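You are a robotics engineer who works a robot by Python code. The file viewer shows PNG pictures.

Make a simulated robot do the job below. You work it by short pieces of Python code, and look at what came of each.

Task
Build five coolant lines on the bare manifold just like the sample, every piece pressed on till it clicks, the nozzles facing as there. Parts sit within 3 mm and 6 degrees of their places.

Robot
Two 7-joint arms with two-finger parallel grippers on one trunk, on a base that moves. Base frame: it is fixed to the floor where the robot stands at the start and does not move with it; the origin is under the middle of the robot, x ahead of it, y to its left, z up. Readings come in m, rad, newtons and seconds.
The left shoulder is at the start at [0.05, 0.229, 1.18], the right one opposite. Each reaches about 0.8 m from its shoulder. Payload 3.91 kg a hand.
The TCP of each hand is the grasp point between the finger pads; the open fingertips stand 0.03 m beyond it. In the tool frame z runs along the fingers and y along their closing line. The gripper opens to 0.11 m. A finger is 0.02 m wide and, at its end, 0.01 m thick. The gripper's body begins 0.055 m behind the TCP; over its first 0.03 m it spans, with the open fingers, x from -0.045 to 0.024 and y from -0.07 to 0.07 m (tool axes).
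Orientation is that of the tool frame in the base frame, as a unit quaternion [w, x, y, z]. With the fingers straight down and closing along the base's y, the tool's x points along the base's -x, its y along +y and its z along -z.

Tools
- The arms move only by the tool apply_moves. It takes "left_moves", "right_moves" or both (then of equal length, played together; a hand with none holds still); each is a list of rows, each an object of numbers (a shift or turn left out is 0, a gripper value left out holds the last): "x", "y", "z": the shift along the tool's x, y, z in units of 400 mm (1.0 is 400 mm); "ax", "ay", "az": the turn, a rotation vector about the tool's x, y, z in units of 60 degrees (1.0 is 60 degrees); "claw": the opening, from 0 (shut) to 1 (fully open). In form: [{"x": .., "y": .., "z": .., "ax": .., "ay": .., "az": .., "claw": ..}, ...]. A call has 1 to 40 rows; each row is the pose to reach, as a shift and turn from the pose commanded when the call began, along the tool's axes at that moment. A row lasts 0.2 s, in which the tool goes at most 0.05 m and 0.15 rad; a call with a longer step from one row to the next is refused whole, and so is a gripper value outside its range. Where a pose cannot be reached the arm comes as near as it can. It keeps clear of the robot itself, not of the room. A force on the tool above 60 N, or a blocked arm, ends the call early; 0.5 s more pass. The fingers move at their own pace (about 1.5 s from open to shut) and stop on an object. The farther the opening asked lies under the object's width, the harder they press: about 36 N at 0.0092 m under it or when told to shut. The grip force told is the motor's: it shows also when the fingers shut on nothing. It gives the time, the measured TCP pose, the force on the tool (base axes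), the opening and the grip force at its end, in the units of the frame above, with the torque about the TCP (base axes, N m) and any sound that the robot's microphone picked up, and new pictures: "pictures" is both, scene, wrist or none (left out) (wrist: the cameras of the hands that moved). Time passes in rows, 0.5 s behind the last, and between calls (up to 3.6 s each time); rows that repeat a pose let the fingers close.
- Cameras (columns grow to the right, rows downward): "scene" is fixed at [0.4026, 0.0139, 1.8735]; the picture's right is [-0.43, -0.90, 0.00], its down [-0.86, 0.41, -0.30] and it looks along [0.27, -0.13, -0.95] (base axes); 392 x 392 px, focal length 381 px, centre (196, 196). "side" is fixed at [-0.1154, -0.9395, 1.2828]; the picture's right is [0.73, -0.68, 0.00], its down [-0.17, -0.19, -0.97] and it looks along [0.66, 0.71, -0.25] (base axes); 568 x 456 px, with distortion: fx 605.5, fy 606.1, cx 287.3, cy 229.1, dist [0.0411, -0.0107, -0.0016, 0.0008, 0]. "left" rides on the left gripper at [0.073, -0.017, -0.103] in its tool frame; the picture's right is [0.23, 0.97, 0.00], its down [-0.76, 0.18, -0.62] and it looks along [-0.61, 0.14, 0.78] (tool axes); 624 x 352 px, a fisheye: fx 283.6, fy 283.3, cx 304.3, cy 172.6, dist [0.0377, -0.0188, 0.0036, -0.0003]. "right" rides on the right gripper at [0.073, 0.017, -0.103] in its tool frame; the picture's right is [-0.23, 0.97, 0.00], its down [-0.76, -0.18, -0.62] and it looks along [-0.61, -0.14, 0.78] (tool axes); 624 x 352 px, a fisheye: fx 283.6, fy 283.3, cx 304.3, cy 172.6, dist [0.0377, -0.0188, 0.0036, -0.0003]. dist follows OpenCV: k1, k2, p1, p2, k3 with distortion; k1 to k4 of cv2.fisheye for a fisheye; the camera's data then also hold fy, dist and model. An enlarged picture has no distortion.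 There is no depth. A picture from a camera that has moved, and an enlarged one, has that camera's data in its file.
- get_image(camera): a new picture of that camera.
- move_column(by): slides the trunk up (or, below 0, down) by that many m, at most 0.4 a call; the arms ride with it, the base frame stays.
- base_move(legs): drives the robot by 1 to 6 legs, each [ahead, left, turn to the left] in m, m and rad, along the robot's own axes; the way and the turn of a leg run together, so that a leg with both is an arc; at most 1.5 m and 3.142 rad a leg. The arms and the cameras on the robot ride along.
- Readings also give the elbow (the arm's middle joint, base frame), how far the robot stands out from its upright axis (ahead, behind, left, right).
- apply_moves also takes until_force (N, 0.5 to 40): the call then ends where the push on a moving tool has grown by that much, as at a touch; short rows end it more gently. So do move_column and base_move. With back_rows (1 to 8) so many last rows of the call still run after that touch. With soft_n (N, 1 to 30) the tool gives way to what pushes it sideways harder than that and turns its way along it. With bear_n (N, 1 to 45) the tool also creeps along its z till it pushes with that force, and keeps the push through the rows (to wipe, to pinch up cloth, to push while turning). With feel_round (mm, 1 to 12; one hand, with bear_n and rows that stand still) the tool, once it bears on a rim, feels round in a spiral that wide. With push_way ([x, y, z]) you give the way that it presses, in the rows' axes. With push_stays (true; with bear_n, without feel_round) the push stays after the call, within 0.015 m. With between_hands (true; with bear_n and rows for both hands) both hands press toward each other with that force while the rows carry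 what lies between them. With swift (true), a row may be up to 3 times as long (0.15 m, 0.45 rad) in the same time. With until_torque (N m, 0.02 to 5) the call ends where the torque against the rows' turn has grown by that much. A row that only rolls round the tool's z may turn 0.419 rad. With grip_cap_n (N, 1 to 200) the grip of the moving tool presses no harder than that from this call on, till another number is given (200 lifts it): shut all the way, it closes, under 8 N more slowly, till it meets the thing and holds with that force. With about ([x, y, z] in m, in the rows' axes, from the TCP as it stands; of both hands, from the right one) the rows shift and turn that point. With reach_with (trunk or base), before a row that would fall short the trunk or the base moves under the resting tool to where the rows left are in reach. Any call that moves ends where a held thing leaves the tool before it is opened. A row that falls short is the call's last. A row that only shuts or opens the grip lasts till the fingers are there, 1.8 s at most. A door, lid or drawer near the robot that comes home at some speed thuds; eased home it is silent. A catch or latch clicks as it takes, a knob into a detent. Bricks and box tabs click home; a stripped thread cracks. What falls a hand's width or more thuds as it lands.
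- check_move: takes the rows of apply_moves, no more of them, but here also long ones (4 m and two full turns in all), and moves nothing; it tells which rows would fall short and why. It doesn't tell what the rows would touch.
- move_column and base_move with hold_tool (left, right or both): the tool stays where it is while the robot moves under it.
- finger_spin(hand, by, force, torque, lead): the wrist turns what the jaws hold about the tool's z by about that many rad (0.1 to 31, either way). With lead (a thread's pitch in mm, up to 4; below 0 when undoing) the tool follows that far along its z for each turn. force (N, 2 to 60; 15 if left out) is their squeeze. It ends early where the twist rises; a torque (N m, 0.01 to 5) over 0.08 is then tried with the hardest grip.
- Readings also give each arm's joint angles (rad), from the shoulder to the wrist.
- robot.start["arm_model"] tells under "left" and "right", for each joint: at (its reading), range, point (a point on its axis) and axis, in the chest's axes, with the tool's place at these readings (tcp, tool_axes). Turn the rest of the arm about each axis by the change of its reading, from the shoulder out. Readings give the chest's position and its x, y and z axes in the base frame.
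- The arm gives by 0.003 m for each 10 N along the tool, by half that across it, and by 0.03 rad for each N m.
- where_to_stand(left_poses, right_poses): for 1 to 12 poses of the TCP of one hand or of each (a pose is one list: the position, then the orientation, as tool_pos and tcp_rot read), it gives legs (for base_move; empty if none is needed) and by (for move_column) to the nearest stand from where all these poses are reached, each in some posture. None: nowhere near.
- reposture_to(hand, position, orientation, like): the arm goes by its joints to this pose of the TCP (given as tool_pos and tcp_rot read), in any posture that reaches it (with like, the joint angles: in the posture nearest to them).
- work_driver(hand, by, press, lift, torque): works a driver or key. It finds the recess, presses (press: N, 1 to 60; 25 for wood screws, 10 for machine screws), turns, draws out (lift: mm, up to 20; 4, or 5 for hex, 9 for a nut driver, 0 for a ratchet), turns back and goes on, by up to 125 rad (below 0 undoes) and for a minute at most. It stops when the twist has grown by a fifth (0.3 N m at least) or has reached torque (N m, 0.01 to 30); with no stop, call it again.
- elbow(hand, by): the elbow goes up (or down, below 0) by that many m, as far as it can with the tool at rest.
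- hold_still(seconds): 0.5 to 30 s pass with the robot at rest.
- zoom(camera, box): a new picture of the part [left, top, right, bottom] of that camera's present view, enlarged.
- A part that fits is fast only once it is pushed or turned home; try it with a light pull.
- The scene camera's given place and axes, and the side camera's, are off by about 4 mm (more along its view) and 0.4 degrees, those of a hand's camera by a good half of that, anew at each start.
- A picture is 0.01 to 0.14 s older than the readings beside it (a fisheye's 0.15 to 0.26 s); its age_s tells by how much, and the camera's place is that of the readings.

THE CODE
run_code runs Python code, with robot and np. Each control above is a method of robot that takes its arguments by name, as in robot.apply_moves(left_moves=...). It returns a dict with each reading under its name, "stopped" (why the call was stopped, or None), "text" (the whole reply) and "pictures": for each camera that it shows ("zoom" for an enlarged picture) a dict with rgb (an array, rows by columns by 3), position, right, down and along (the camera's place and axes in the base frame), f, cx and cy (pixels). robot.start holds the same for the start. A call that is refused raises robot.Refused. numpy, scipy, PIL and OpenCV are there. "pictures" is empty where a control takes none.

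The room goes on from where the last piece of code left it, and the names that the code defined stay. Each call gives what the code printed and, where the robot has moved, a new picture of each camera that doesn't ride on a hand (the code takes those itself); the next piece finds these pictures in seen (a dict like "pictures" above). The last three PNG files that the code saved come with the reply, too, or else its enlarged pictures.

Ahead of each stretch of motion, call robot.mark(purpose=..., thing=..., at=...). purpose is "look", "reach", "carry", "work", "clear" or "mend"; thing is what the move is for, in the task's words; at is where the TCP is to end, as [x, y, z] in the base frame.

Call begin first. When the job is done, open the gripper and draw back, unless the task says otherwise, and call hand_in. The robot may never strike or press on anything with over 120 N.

Request:
begin()

```text
The code runs in /workdir/runs/start0.
clock: 0.0
left_tool_pos: [0.4756, 0.0677, 1.1228]
left_tcp_rot: [0.0, 0.0, 1.0, 0.0]
left_wrist_force: [0.2, -0.4, 0.3]
left_moment: [0.0, -0.01, 0.0]
left_grip_width: 0.11
left_grip_force: 0.1
left_joint angles: [1.744, 0.379, -1.386, 1.497, -1.424, 1.827, -1.986]
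left_elbow: [0.3386, 0.3262, 1.2334]
right_tool_pos: [0.3942, -0.2786, 1.1898]
right_tcp_rot: [0.0, 0.0, 1.0, 0.0]
right_wrist_force: [-0.2, 0.1, -0.2]
right_moment: [0.02, 0.01, -0.01]
right_grip_width: 0.1098
right_grip_force: 0.1
right_joint angles: [-0.333, 2.36, 0.599, 1.841, -0.827, 1.494, -2.529]
right_elbow: [0.1389, -0.4387, 1.3892]
trunk travel left (down, up): [-0.4, 0.103]
robot x, y, heading: [-0.0019, -0.0001, -0.001]
stands out: [0.521, 0.295, 0.39, 0.514]
chest position: [-0.0008, -0.0001, 1.1788]
chest axes: [[1.0, 0.0, 0.0], [0.0, 1.0, 0.0], [0.0, 0.0, 1.0]]
at 0 s; pictures: scene, side
```

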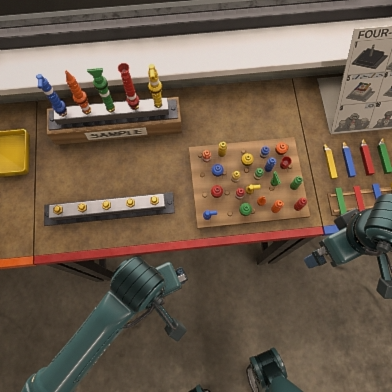

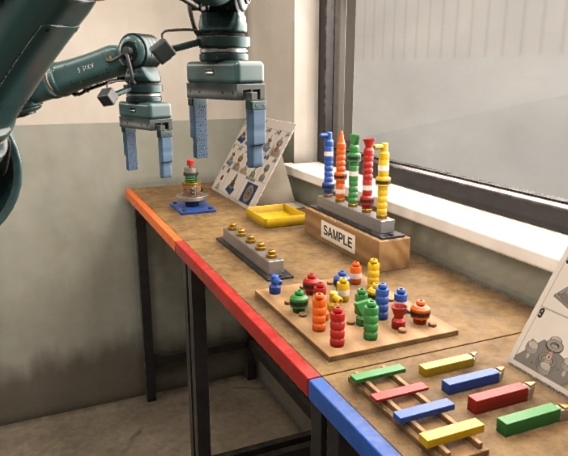

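```python
from PIL import Image
import cv2
print(robot.start.keys())
for k,v in robot.start['pictures'].items():
    print(k, {kk:vv for kk,vv in v.items() if kk!='rgb'})
def sv(p,name):
    Image.fromarray(p['rgb']).save(name)
z=robot.zoom(camera='side',box=[295,115,415,275]); print(z['text']); p=z['pictures']['zoom']; sv(p,'a.png'); print({kk:vv for kk,vv in p.items() if kk!='rgb'}, p['rgb'].shape)
z=robot.zoom(camera='side',box=[250,240,460,370]); sv(z['pictures']['zoom'],'b.png')
z=robot.zoom(camera='scene',box=[185,125,320,240]); sv(z['pictures']['zoom'],'c.png')
```

```text
dict_keys(['stopped', 'text', 'clock', 'left_tool_pos', 'left_tcp_rot', 'left_wrist_force', 'left_moment', 'left_grip_width', 'left_grip_force', 'left_joint angles', 'left_elbow', 'right_tool_pos', 'right_tcp_rot', 'right_wrist_force', 'right_moment', 'right_grip_width', 'right_grip_force', 'right_joint angles', 'right_elbow', 'trunk travel left (down, up)', 'robot x, y, heading', 'stands out', 'chest position', 'chest axes', 'pictures', 'arm_model'])
scene {'position': array([0.4026, 0.0139, 1.8735]), 'right': array([-0.4304, -0.9026,  0.    ]), 'down': array([-0.8602,  0.4102, -0.3028]), 'along': array([ 0.2733, -0.1304, -0.953 ]), 'f': 380.7, 'cx': 196.0, 'cy': 196.0, 'age_s': 0.039}
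right {'position': array([ 0.3221, -0.2619,  1.2939]), 'right': array([2.282e-01, 9.737e-01, 2.000e-04]), 'down': array([ 0.7613, -0.1786,  0.6233]), 'along': array([ 0.6069, -0.1421, -0.7819]), 'f': 283.6, 'cx': 304.3, 'cy': 172.6, 'fy': 283.3, 'dist': array([ 0.0377, -0.0188,  0.0036, -0.0003]), 'model': 'fisheye', 'age_s': 0.189}
left {'position': array([0.4015, 0.0508, 1.2266]), 'right': array([-2.255e-01,  9.743e-01, -9.000e-04]), 'down': array([0.7632, 0.1772, 0.6213]), 'along': array([ 0.6055,  0.1394, -0.7836]), 'f': 283.6, 'cx': 304.3, 'cy': 172.6, 'fy': 283.3, 'dist': array([ 0.0377, -0.0188,  0.0036, -0.0003]), 'model': 'fisheye', 'age_s': 0.211}
side {'position': array([-0.1154, -0.9395,  1.2828]), 'right': array([ 0.7291, -0.6844,  0.    ]), 'down': array([-0.174 , -0.1853, -0.9672]), 'along': array([ 0.6619,  0.7052, -0.2542]), 'f': 605.5, 'cx': 287.3, 'cy': 229.1, 'fy': 606.1, 'dist': array([ 0.0411, -0.0107, -0.0016,  0.0008,  0.    ]), 'model': 'radial', 'age_s': 0.05}
2.84 times; it has an f, cx and cy of its own
{'position': array([-0.1154, -0.9395,  1.2828]), 'right': array([ 0.7291, -0.6844,  0.    ]), 'down': array([-0.174 , -0.1853, -0.9672]), 'along': array([ 0.6619,  0.7052, -0.2542]), 'f': 1719.6, 'cx': 92.0, 'cy': 322.8, 'age_s': 0.05} (453, 568, 3)
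at 0 s; pictures: a.png, b.png, c.png
```

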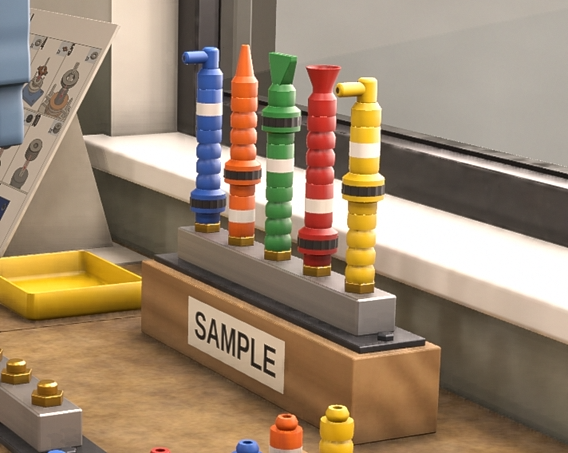

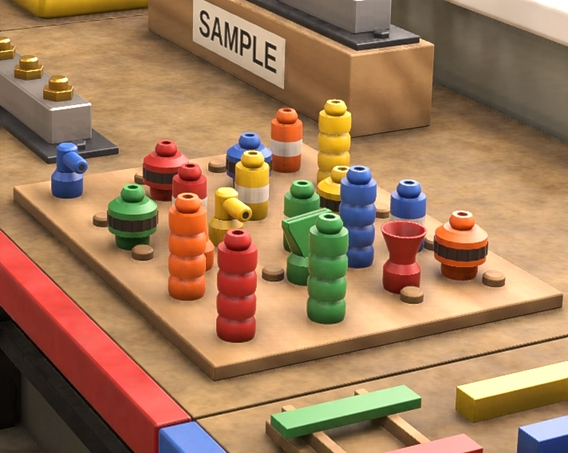

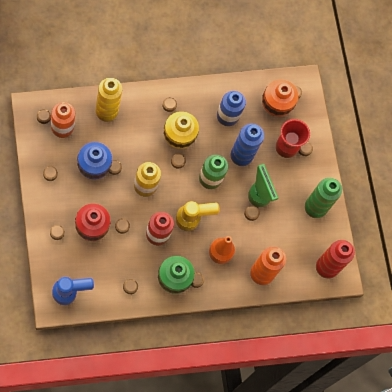

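```python
Z={}
def zm(name,cam,box,save=True,scale=2):
    z=robot.zoom(camera=cam,box=box); p=z['pictures']['zoom']; Z[name]=p
    if save:
        im=Image.fromarray(p['rgb']); im=im.resize((im.width*scale,im.height*scale),Image.BICUBIC); im.save(name+'.png')
    print(name,z['text'],p['rgb'].shape,p['f'],p['cx'],p['cy'])
    return p
zm('s1','side',[310,125,404,201])
zm('s2','side',[310,165,404,241])
zm('s3','scene',[30,55,180,150])
```

```text
s1 5.98 times; it has an f, cx and cy of its own (453, 568, 3) 3620.5 -132.0 620.5
s2 5.97 times; it has an f, cx and cy of its own (453, 568, 3) 3612.8 -131.2 381.8
s3 2.61 times; it has an f, cx and cy of its own (392, 392, 3) 994.8 433.8 440.3
at 0 s; pictures: s1.png, s2.png, s3.png
```

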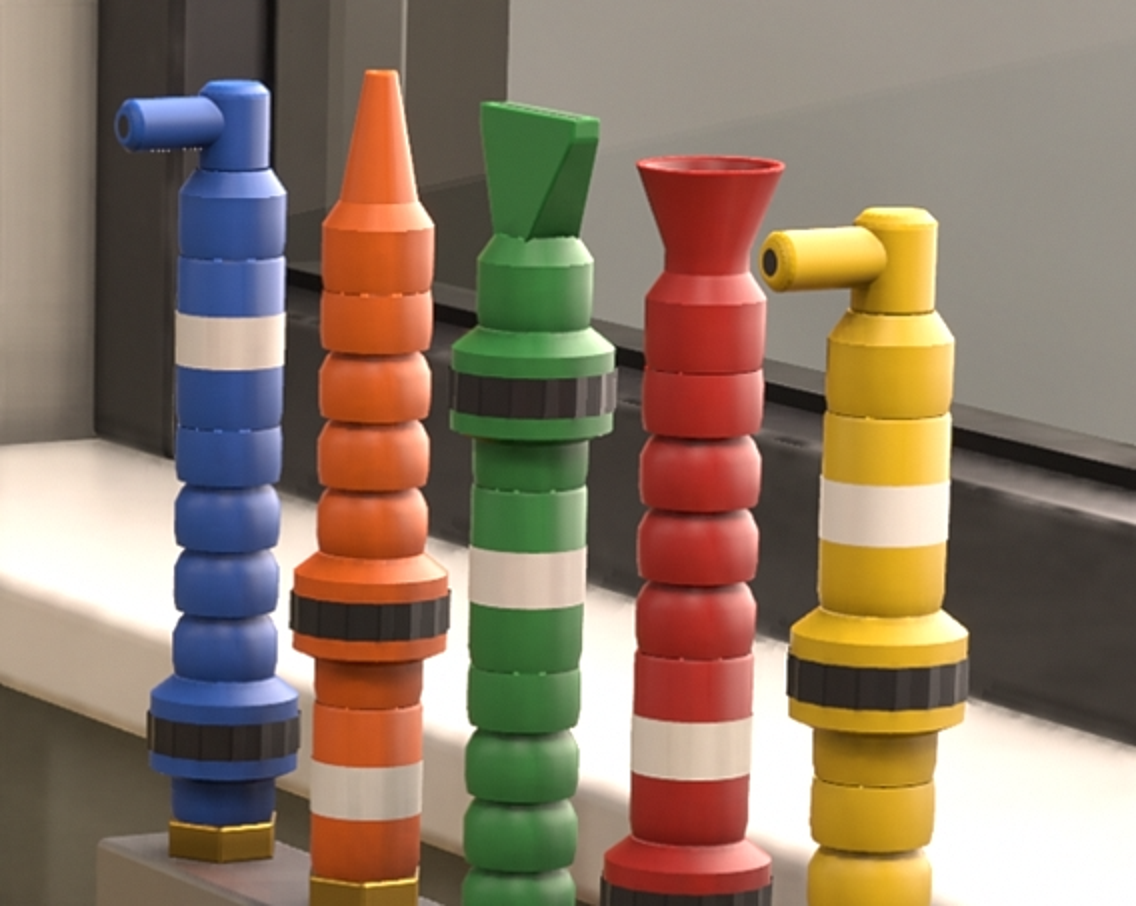

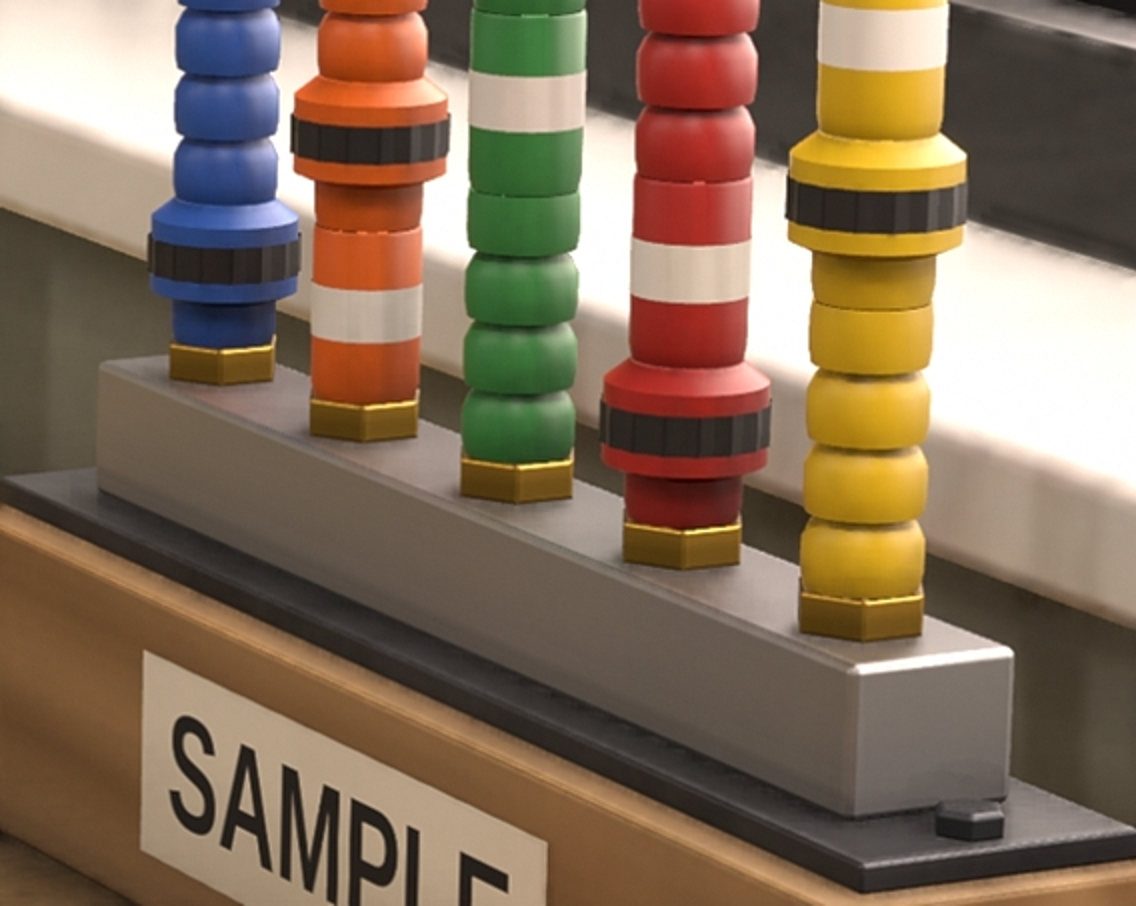

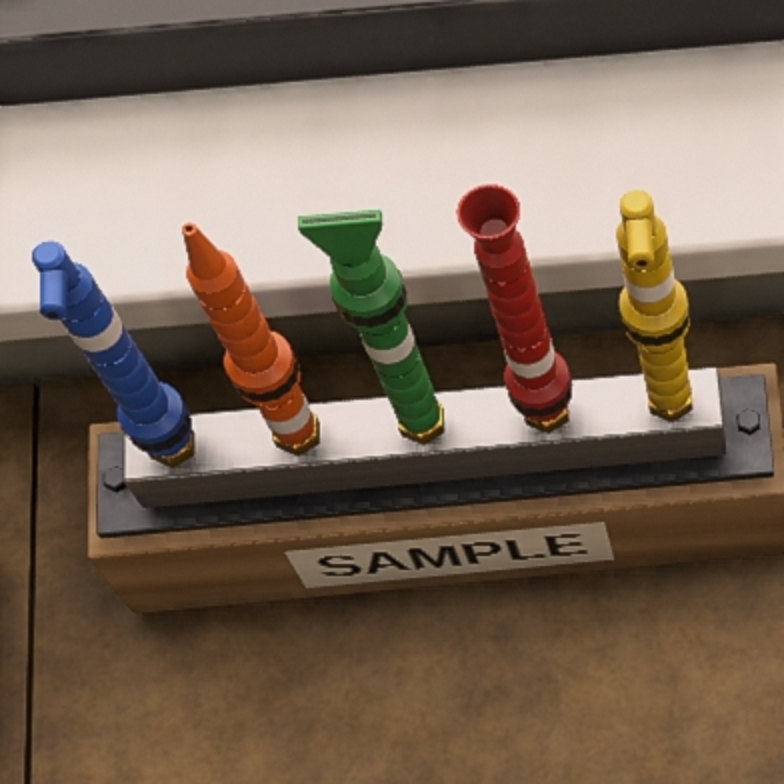

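```python
zm('m1','side',[210,215,304,291])
zm('m2','scene',[40,180,110,250])
zm('m3','scene',[110,172,180,242])
```

```text
m1 5.97 times; it has an f, cx and cy of its own (453, 568, 3) 3612.8 464.7 84.1
m2 5.60 times; it has an f, cx and cy of its own (392, 392, 3) 2131.8 873.6 89.6
m3 5.60 times; it has an f, cx and cy of its own (392, 392, 3) 2131.8 481.6 134.4
at 0 s; pictures: m1.png, m2.png, m3.png
```

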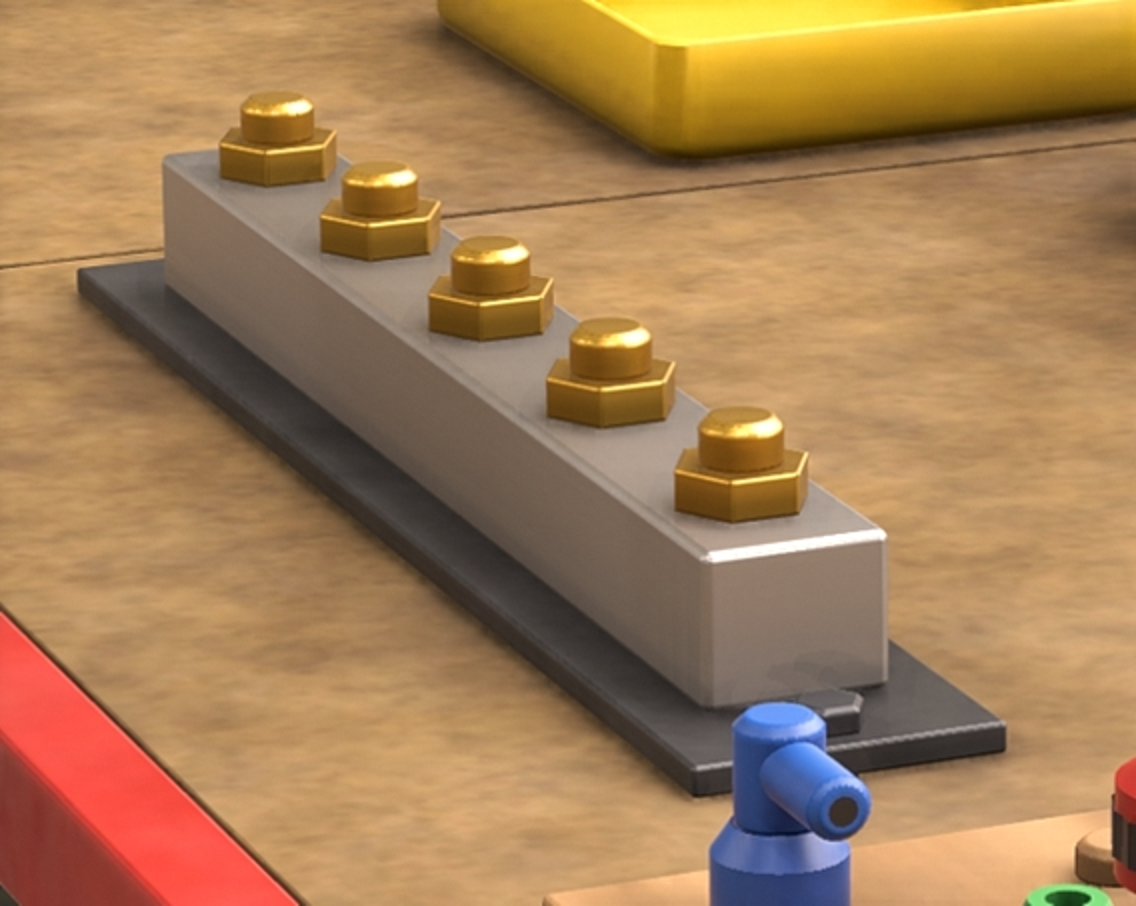

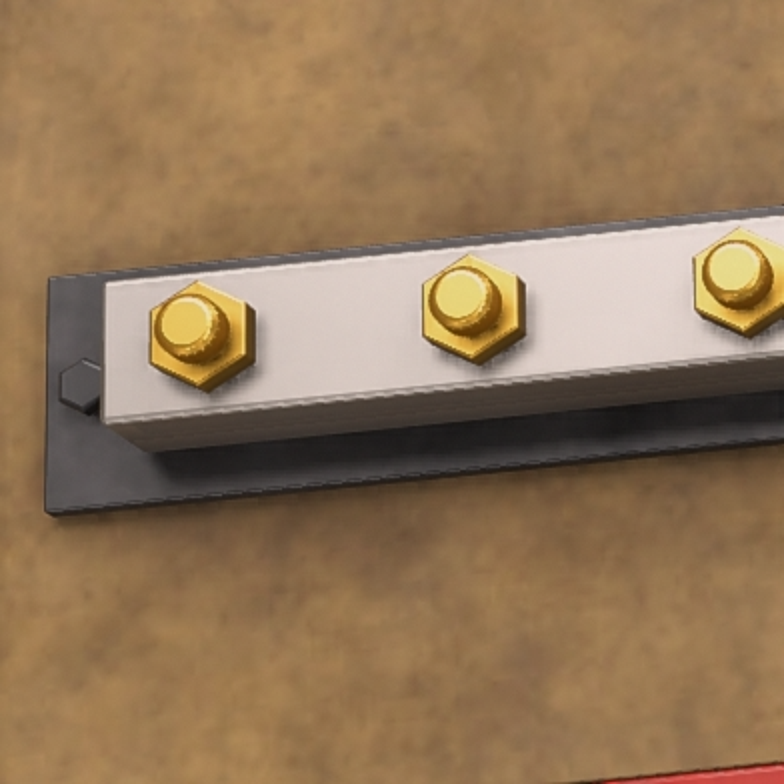

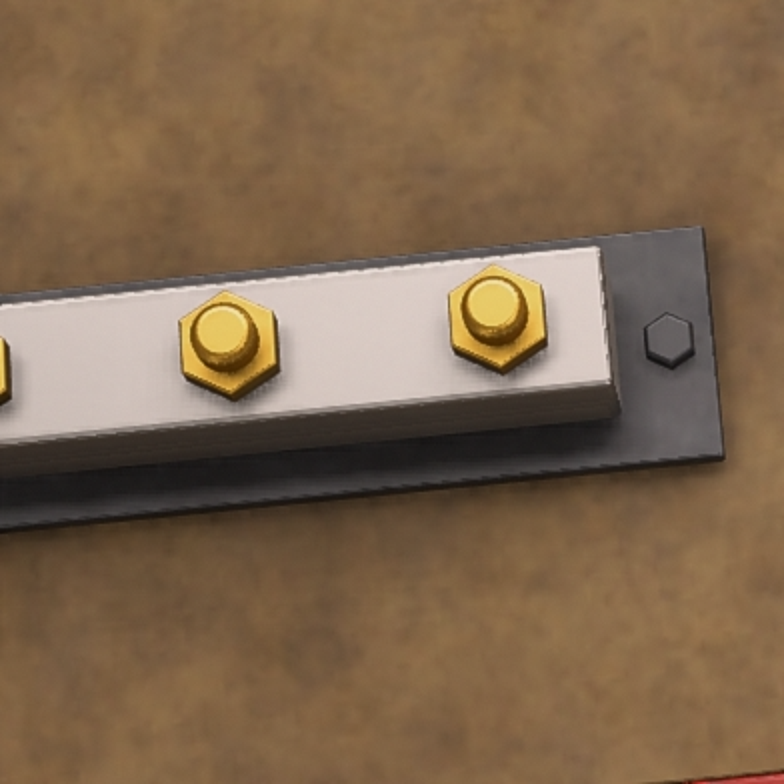

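```python
zm('p1','side',[258,262,352,338])
zm('p2','side',[300,280,394,356])
zm('p3','side',[345,252,439,328])
```

```text
p1 5.97 times; it has an f, cx and cy of its own (453, 568, 3) 3616.7 178.4 -196.3
p2 5.97 times; it has an f, cx and cy of its own (453, 568, 3) 3616.7 -72.1 -303.8
p3 5.97 times; it has an f, cx and cy of its own (453, 568, 3) 3616.7 -339.9 -136.5
at 0 s; pictures: p1.png, p2.png, p3.png
```

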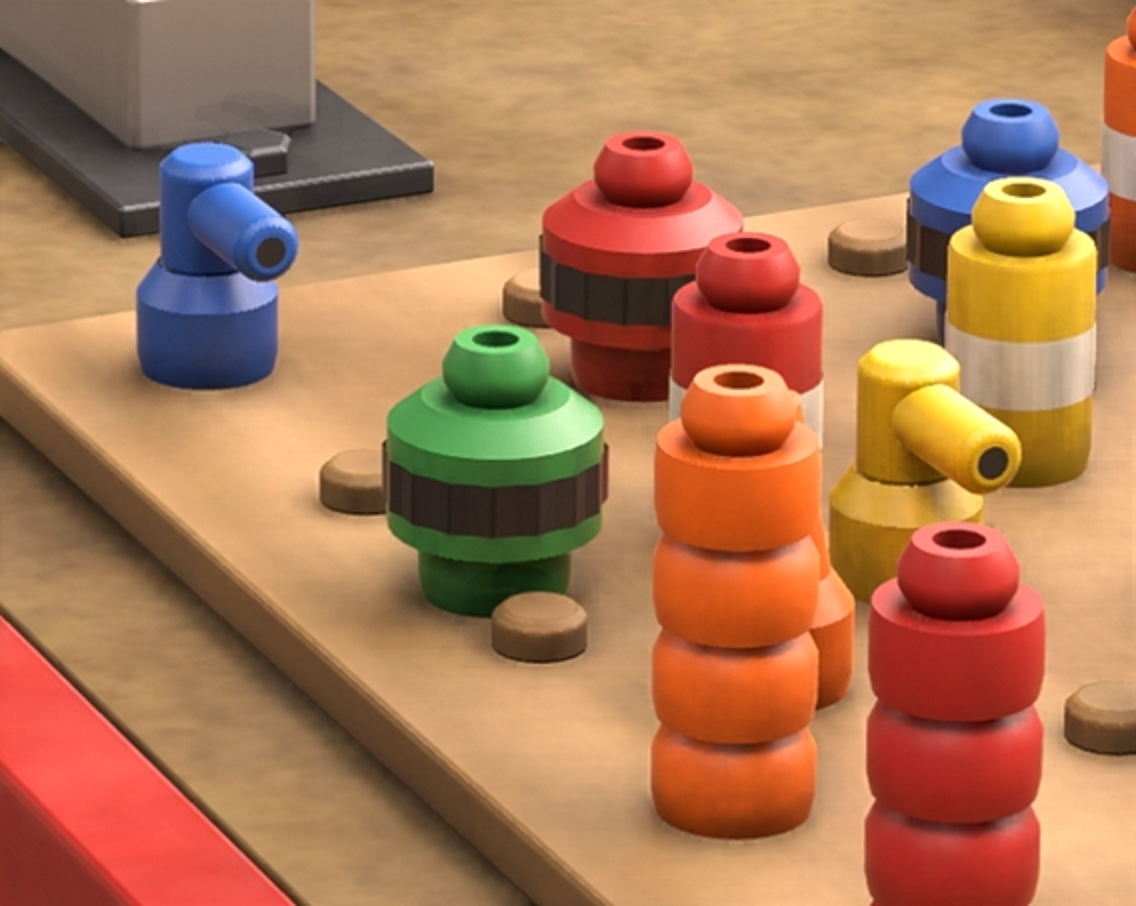

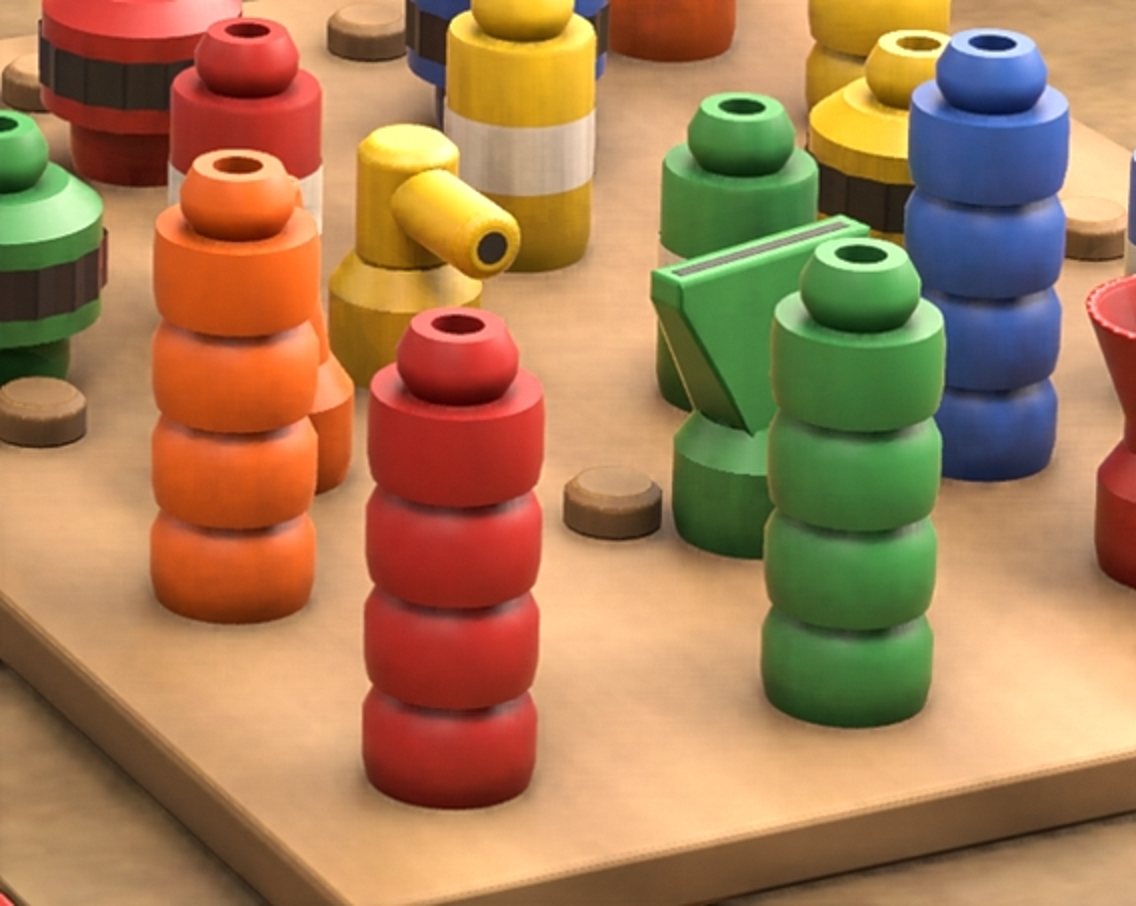

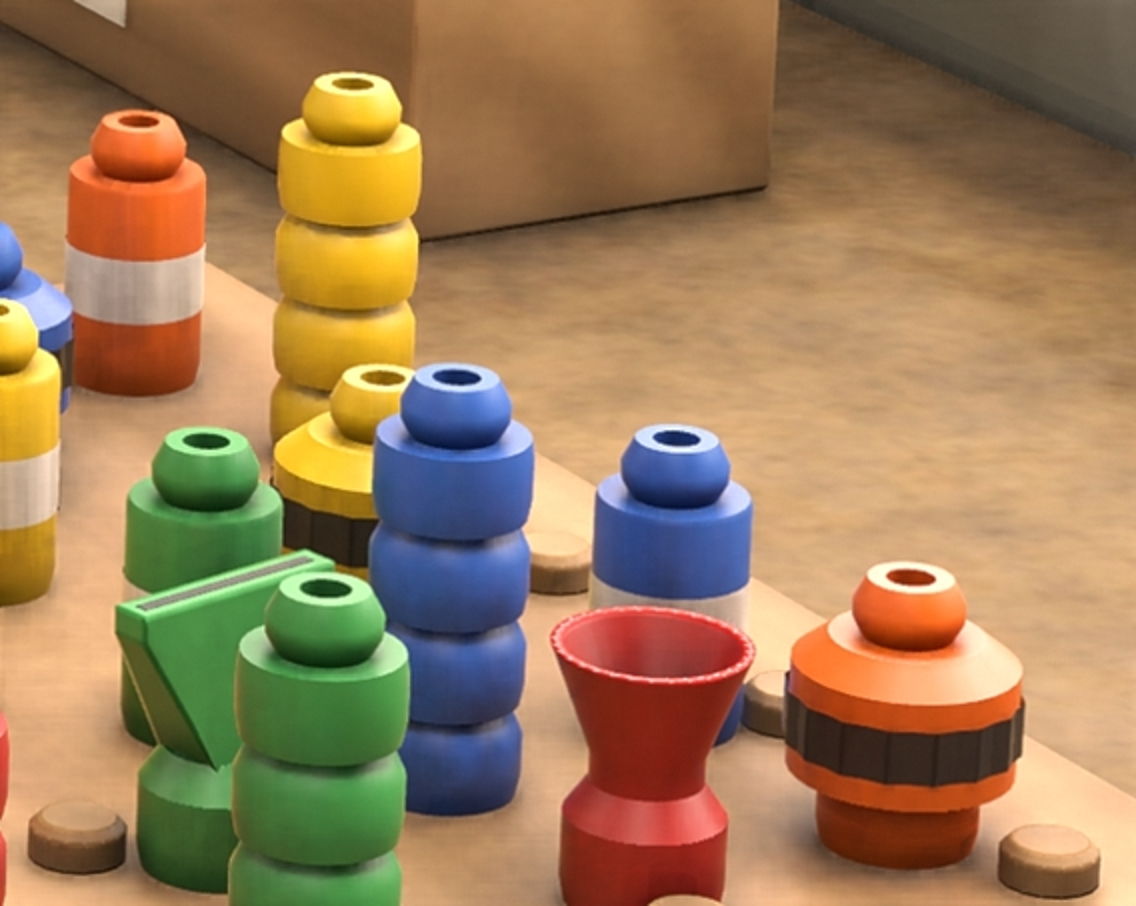

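```python
for c in ['left','right']:
    p=robot.get_image(camera=c)['pictures'][c]; Z['h0'+c]=p
    Image.fromarray(p['rgb']).resize((1248,704),Image.BICUBIC).save(c+'.png')
print(robot.start['arm_model'])
print(robot.start['text'])
```

```text
{'left': {'at': [1.74341, 0.37786, -1.38666, 1.49837, -1.42349, 1.82684, -1.98706], 'range': [[-1.15192, 2.96706], [-0.40143, 2.56563], [-2.56563, 2.56563], [0.03491, 2.51327], [-2.86234, 2.86234], [-2.00713, 2.00713], [-3.00197, 3.00197]], 'point': [[0.05, 0.1646, 0.0], [0.05, 0.229, 0.0], [0.1352, 0.2633, 0.0148], [0.3404, 0.3251, 0.0543], [0.3957, 0.2489, 0.0815], [0.4756, 0.0684, 0.1333], [0.4755, 0.0684, 0.0783]], 'axis': [[0.0, -1.0, 0.0], [-0.1717, 0.0, 0.9851], [-0.9156, -0.369, -0.1596], [0.2354, -0.1702, -0.9569], [-0.3913, 0.8846, -0.2537], [0.9146, 0.4045, -0.0004], [0.0002, 0.0005, 1.0]], 'slides': [False, False, False, False, False, False, False], 'tcp': [0.4755, 0.0683, -0.0567], 'tool_axes': [[-1.0, -0.0002, 0.0002], [-0.0002, 1.0, -0.0005], [-0.0002, -0.0005, -1.0]]}, 'right': {'at': [-0.33249, 2.35986, 0.59917, 1.8408, -0.82746, 1.494, -2.52863], 'range': [[-1.15192, 2.96706], [-0.40143, 2.56563], [-2.56563, 2.56563], [0.03491, 2.51327], [-2.86234, 2.86234], [-2.00713, 2.00713], [-3.00197, 3.00197]], 'point': [[0.05, -0.1646, 0.0], [0.05, -0.229, 0.0], [0.0715, -0.2945, 0.0624], [0.14, -0.4394, 0.2101], [0.2276, -0.3958, 0.2162], [0.394, -0.2787, 0.2006], [0.394, -0.2787, 0.1456]], 'axis': [[0.0, -1.0, 0.0], [-0.9452, 0.0, 0.3265], [0.2317, -0.7045, 0.6708], [-0.3432, 0.5861, 0.734], [0.8155, 0.5737, -0.0767], [-0.5754, 0.8179, 0.0], [0.0, 0.0, -1.0]], 'slides': [False, False, False, False, False, False, False], 'tcp': [0.394, -0.2787, 0.0106], 'tool_axes': [[-1.0, 0.0, 0.0], [0.0, 1.0, 0.0], [0.0, 0.0, -1.0]]}}
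clock: 0.0
left_tool_pos: [0.4756, 0.0677, 1.1228]
left_tcp_rot: [0.0, 0.0, 1.0, 0.0]
left_wrist_force: [0.2, -0.4, 0.3]
left_moment: [0.0, -0.01, 0.0]
left_grip_width: 0.11
left_grip_force: 0.1
left_joint angles: [1.744, 0.379, -1.386, 1.497, -1.424, 1.827, -1.986]
left_elbow: [0.3386, 0.3262, 1.2334]
right_tool_pos: [0.3942, -0.2786, 1.1898]
right_tcp_rot: [0.0, 0.0, 1.0, 0.0]
right_wrist_force: [-0.2, 0.1, -0.2]
right_moment: [0.02, 0.01, -0.01]
right_grip_width: 0.1098
right_grip_force: 0.1
right_joint angles: [-0.333, 2.36, 0.599, 1.841, -0.827, 1.494, -2.529]
right_elbow: [0.1389, -0.4387, 1.3892]
trunk travel left (down, up): [-0.4, 0.103]
robot x, y, heading: [-0.0019, -0.0001, -0.001]
stands out: [0.521, 0.295, 0.39, 0.514]
chest position: [-0.0008, -0.0001, 1.1788]
chest axes: [[1.0, 0.0, 0.0], [0.0, 1.0, 0.0], [0.0, 0.0, 1.0]]
at 0 s; pictures: left.png, right.png
```

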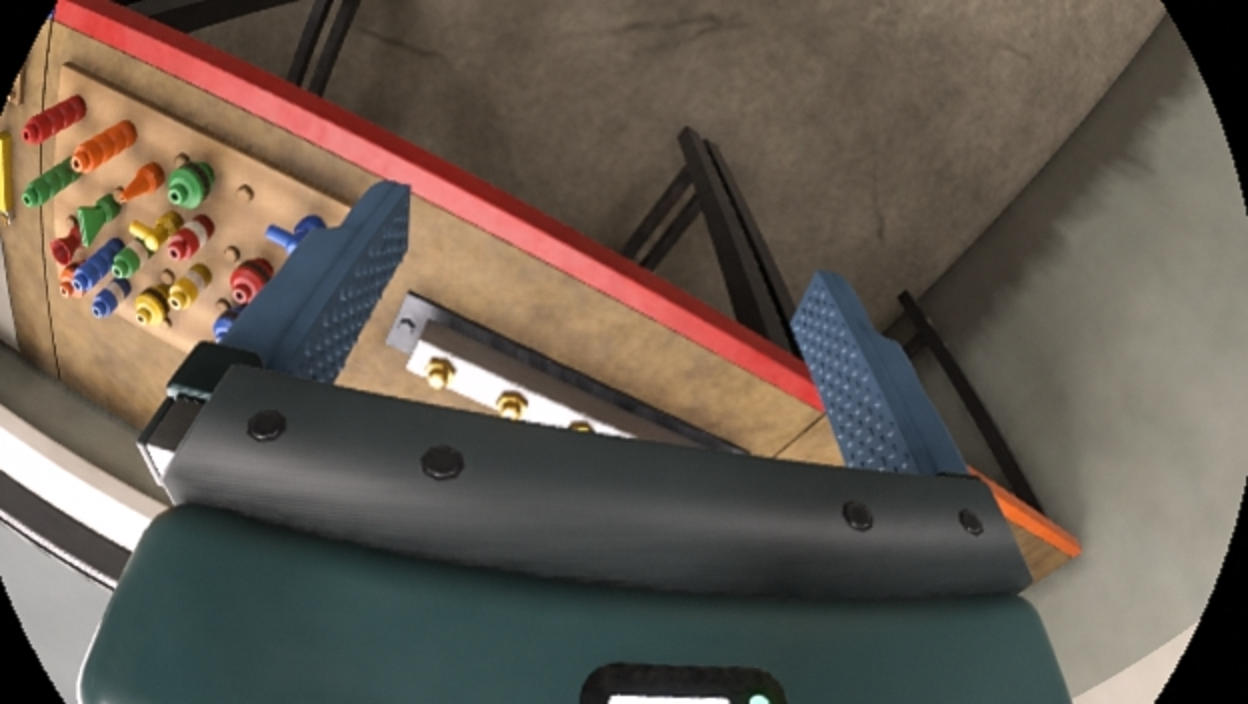

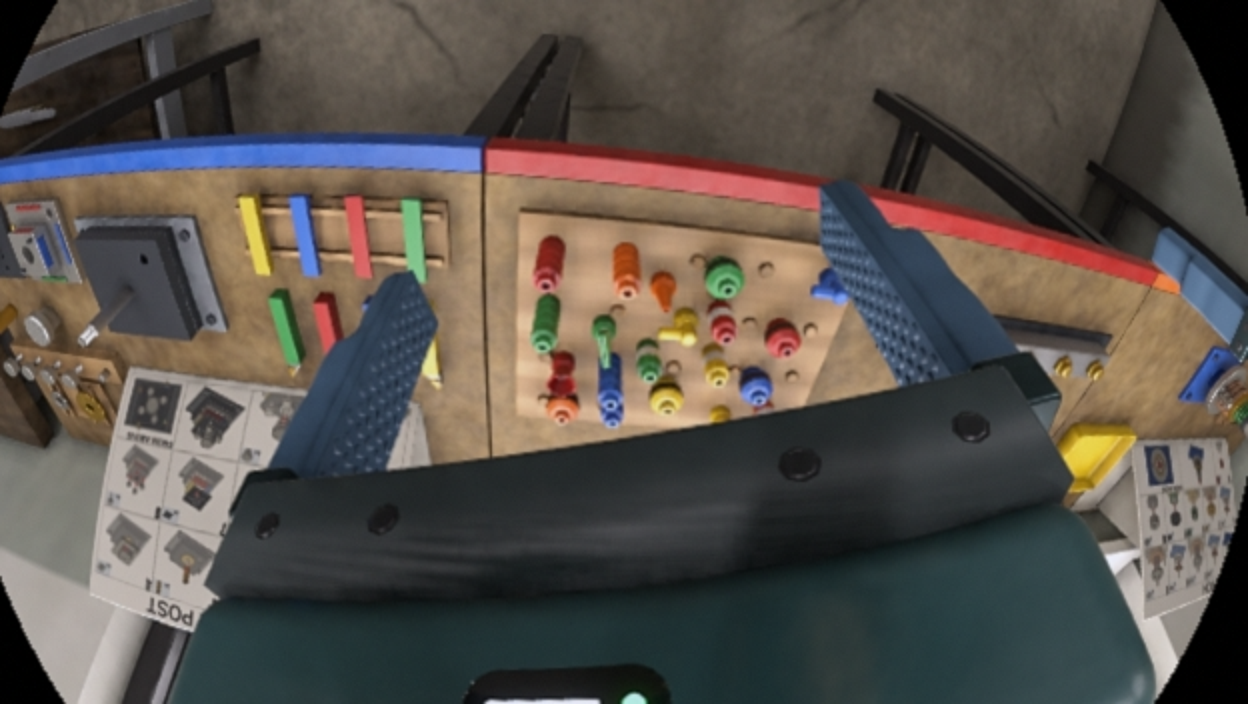

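```python
zm('b1','scene',[192,135,258,201])
zm('b2','scene',[246,135,312,201])
zm('b3','scene',[196,168,262,234])
```

```text
b1 5.94 times; it has an f, cx and cy of its own (392, 392, 3) 2261.0 23.8 362.3
b2 5.94 times; it has an f, cx and cy of its own (392, 392, 3) 2261.0 -297.0 362.3
b3 5.94 times; it has an f, cx and cy of its own (392, 392, 3) 2261.0 0.0 166.3
at 0 s; pictures: b1.png, b2.png, b3.png
```

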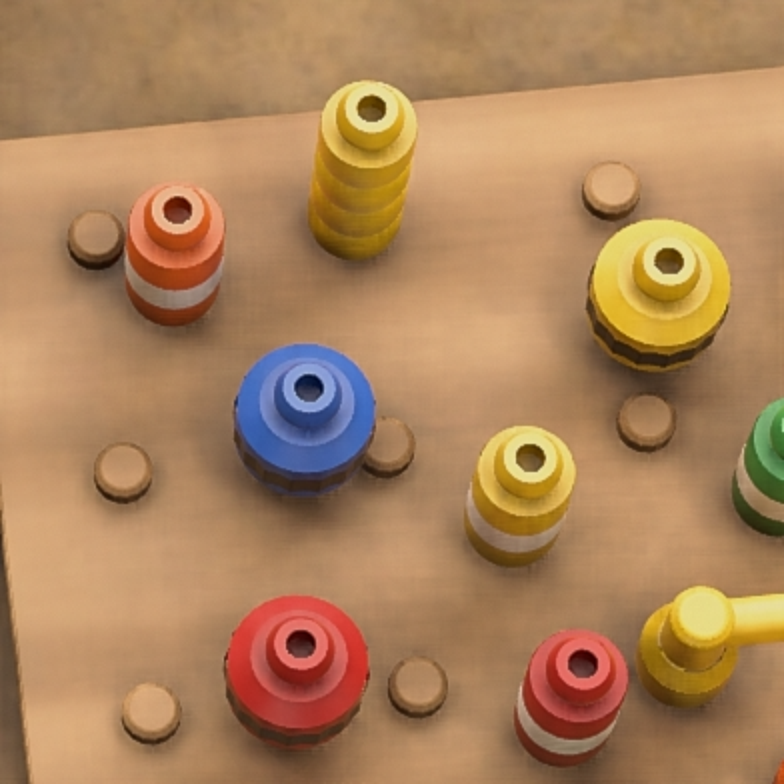

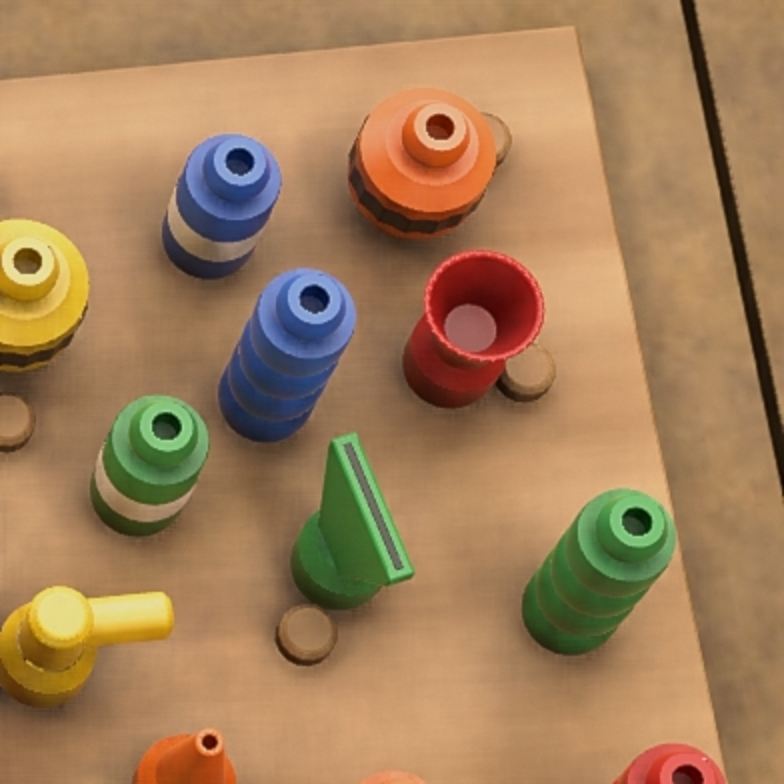

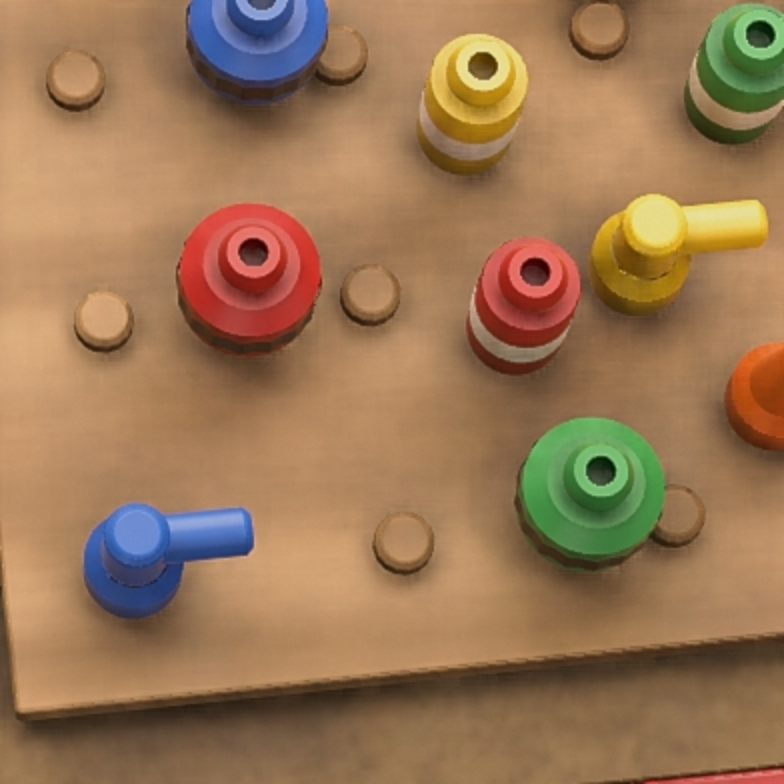

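```python
zm('b4','scene',[248,162,314,228])
zm('s4','scene',[30,58,96,124])
zm('s5','scene',[104,54,170,120])
```

```text
b4 5.94 times; it has an f, cx and cy of its own (392, 392, 3) 2261.0 -308.8 201.9
s4 5.94 times; it has an f, cx and cy of its own (392, 392, 3) 2261.0 985.9 819.6
s5 5.94 times; it has an f, cx and cy of its own (392, 392, 3) 2261.0 546.4 843.4
at 0 s; pictures: b4.png, s4.png, s5.png
```

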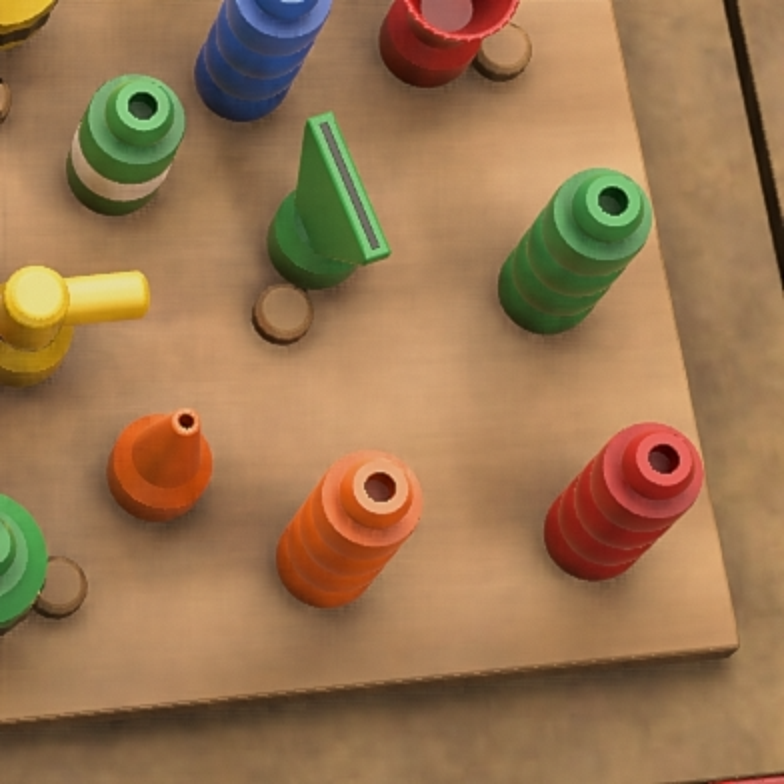

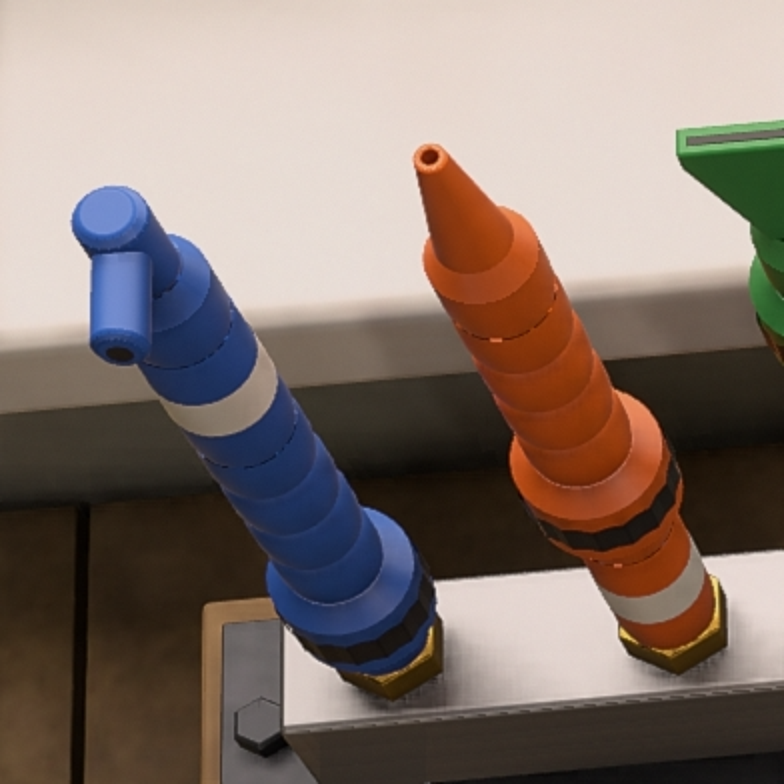

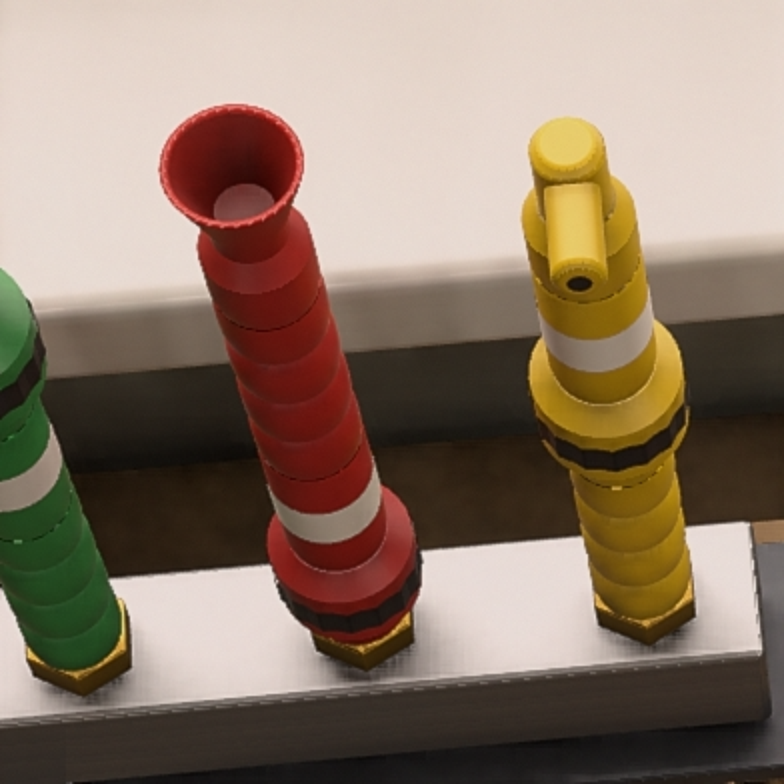

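```python
np.set_printoptions(precision=4,suppress=True,linewidth=150)
def ray(p,u,v):
    if isinstance(p,str): p=Z[p]
    d=p['along']+p['right']*(u-p['cx'])/p['f']+p['down']*(v-p['cy'])/p.get('fy',p['f'])
    return np.array(p['position'],float),d/np.linalg.norm(d)
def tri(obs,s=2):
    A=np.zeros((3,3));b=np.zeros(3);rs=[]
    for n,u,v in obs:
        o,d=ray(n,u/s,v/s);M=np.eye(3)-np.outer(d,d);A+=M;b+=M@o;rs.append((o,M))
    x=np.linalg.solve(A,b)
    return x,[M@(x-o) for o,M in rs]
def onz(n,u,v,z,s=2):
    o,d=ray(n,u/s,v/s);return o+d*(z-o[2])/d[2]
OBS={
'st1':[('m1',277,99),('m2',187,320)],
'st2':[('m1',379,169),('m2',461,293)],
'st3':[('m1',490,244),('m2',734,266)],
'st4':[('m1',611,326),('m3',223,329)],
'st5':[('m1',741,416),('m3',493,302)],
'Bn':[('p1',206,154),('b3',135,533)],
'Rv':[('p1',644,143),('b1',301,644)],
'Gv':[('p1',495,339),('b3',601,470)],
'Bv':[('p1',1011,110),('b1',309,388)],
'Yv':[('p3',384,377),('b1',669,261)],
'Ov':[('p3',911,577),('b2',440,126)],
'Rb':[('p1',749,245),('b1',583,663)],
'Yb':[('p1',1024,190),('b1',530,458)],
'Ob':[('p3',138,121),('b1',178,209)],
'Gb':[('p3',206,440),('b2',167,426)],
'Bb':[('p3',676,438),('b2',240,162)],
'Oh':[('p2',238,164),('b4',380,487)],
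'Rh':[('p2',458,323),('b4',664,459)],
'Gh':[('p2',862,254),('b4',613,201)],
'Bh':[('p2',992,42),('b2',314,298)],
'Yh':[('p3',353,83),('b1',372,108)],
'Yn':[('p1',909,353),('b3',656,222)],
'Gn':[('p2',761,247),('b4',348,186)],
'Rn':[('p3',653,645),('b2',485,305)],
'sB':[('s1',235,85),('s4',108,214)],
'sO':[('s1',381,72),('s4',430,157)],
'sR':[('s1',711,164),('s5',232,165)],
'sY':[('s1',897,214),('s5',567,145)],
'sBtip':[('s1',122,126),('s4',120,353)],
'sYtip':[('s1',769,262),('s5',579,283)],
}
P0={}
for k,o in OBS.items():
    x,r=tri(o);P0[k]=x;print(k,x,np.round(r[0]*1000,1))
```

```text
st1 [0.8004 0.23   0.9104] [ 4.2 -2.9  1.1]
st2 [0.779  0.1697 0.9105] [ 4.  -2.9  1.1]
st3 [0.7577 0.1093 0.9108] [ 3.8 -2.8  1.2]
st4 [0.7363 0.0488 0.9109] [ 3.6 -2.6  1.2]
st5 [ 0.7152 -0.0114  0.9108] [ 3.5 -2.6  1.2]
Bn [ 0.6224 -0.1234  0.9041] [ 2.9 -2.2  1. ]
Rv [ 0.6691 -0.1755  0.9082] [ 2.6 -2.1  1.2]
Gv [ 0.5903 -0.2225  0.9079] [ 2.7 -2.1  1.1]
Bv [ 0.7238 -0.2047  0.9084] [ 2.5 -2.1  1.3]
Yv [ 0.7165 -0.294   0.9085] [ 2.1 -2.   1.3]
Ov [ 0.7055 -0.397   0.9085] [ 1.9 -1.9  1.4]
Rb [ 0.6367 -0.2295  0.9131] [ 2.5 -2.1  1.2]
Yb [ 0.6854 -0.2413  0.9133] [ 2.4 -2.   1.3]
Ob [ 0.7746 -0.1958  0.9137] [ 2.6 -2.3  1.5]
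Gb [ 0.6651 -0.302   0.9135] [ 2.3 -2.   1.3]
Bb [ 0.7158 -0.3485  0.9136] [ 2.  -1.9  1.4]
Oh [ 0.5599 -0.3005  0.9311] [ 2.3 -1.8  1. ]
Rh [ 0.5391 -0.3595  0.931 ] [ 2.1 -1.7  1. ]
Gh [ 0.5958 -0.3796  0.9311] [ 1.9 -1.7  1.1]
Bh [ 0.6733 -0.3407  0.9315] [ 2.1 -1.9  1.3]
Yh [ 0.7713 -0.2429  0.9319] [ 2.2 -2.1  1.5]
Yn [ 0.6375 -0.2618  0.9045] [ 2.5 -2.1  1.2]
Gn [ 0.6289 -0.3357  0.9106] [ 2.  -1.8  1.1]
Rn [ 0.662  -0.3849  0.9066] [ 2.  -1.9  1.3]
sB [1.0229 0.1134 1.1315] [ 2.6 -2.5  1.9]
sO [1.0016 0.0532 1.14  ] [ 2.5 -2.5  1.9]
sR [ 0.9592 -0.0676  1.1341] [ 2.1 -2.3  1.8]
sY [ 0.9379 -0.128   1.1314] [ 1.9 -2.1  1.8]
sBtip [0.9983 0.1223 1.124 ] [ 2.9 -2.7  1.9]
sYtip [ 0.9134 -0.1189  1.1241] [ 2.1 -2.2  1.8]
at 0 s; pictures: none, as the robot has not moved
```

```python
zm('r1','right',[255,110,395,215])
zm('r2','right',[330,115,450,215])
zm('l1','left',[190,155,320,230])
for n in ['r1','r2','l1']: print({kk:vv for kk,vv in Z[n].items() if kk!='rgb'})
```

```text
r1 4.29 times; it has an f, cx and cy of its own (624, 624, 3) 1216.6 216.1 358.0
r2 4.62 times; it has an f, cx and cy of its own (624, 624, 3) 1311.4 -119.1 351.3
l1 4.53 times; it has an f, cx and cy of its own (624, 624, 3) 1284.9 551.5 215.1
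{'position': array([ 0.3221, -0.2619,  1.2939]), 'right': array([0.2282, 0.9737, 0.0002]), 'down': array([ 0.7613, -0.1786,  0.6233]), 'along': array([ 0.6069, -0.1421, -0.7819]), 'f': 1216.6, 'cx': 216.1, 'cy': 358.0, 'age_s': 0.189}
{'position': array([ 0.3221, -0.2619,  1.2939]), 'right': array([0.2282, 0.9737, 0.0002]), 'down': array([ 0.7613, -0.1786,  0.6233]), 'along': array([ 0.6069, -0.1421, -0.7819]), 'f': 1311.4, 'cx': -119.1, 'cy': 351.3, 'age_s': 0.189}
{'position': array([0.4015, 0.0508, 1.2266]), 'right': array([-0.2255,  0.9743, -0.0009]), 'down': array([0.7632, 0.1772, 0.6213]), 'along': array([ 0.6055,  0.1394, -0.7836]), 'f': 1284.9, 'cx': 551.5, 'cy': 215.1, 'age_s': 0.211}
at 0 s; pictures: r1.png, r2.png, l1.png
```

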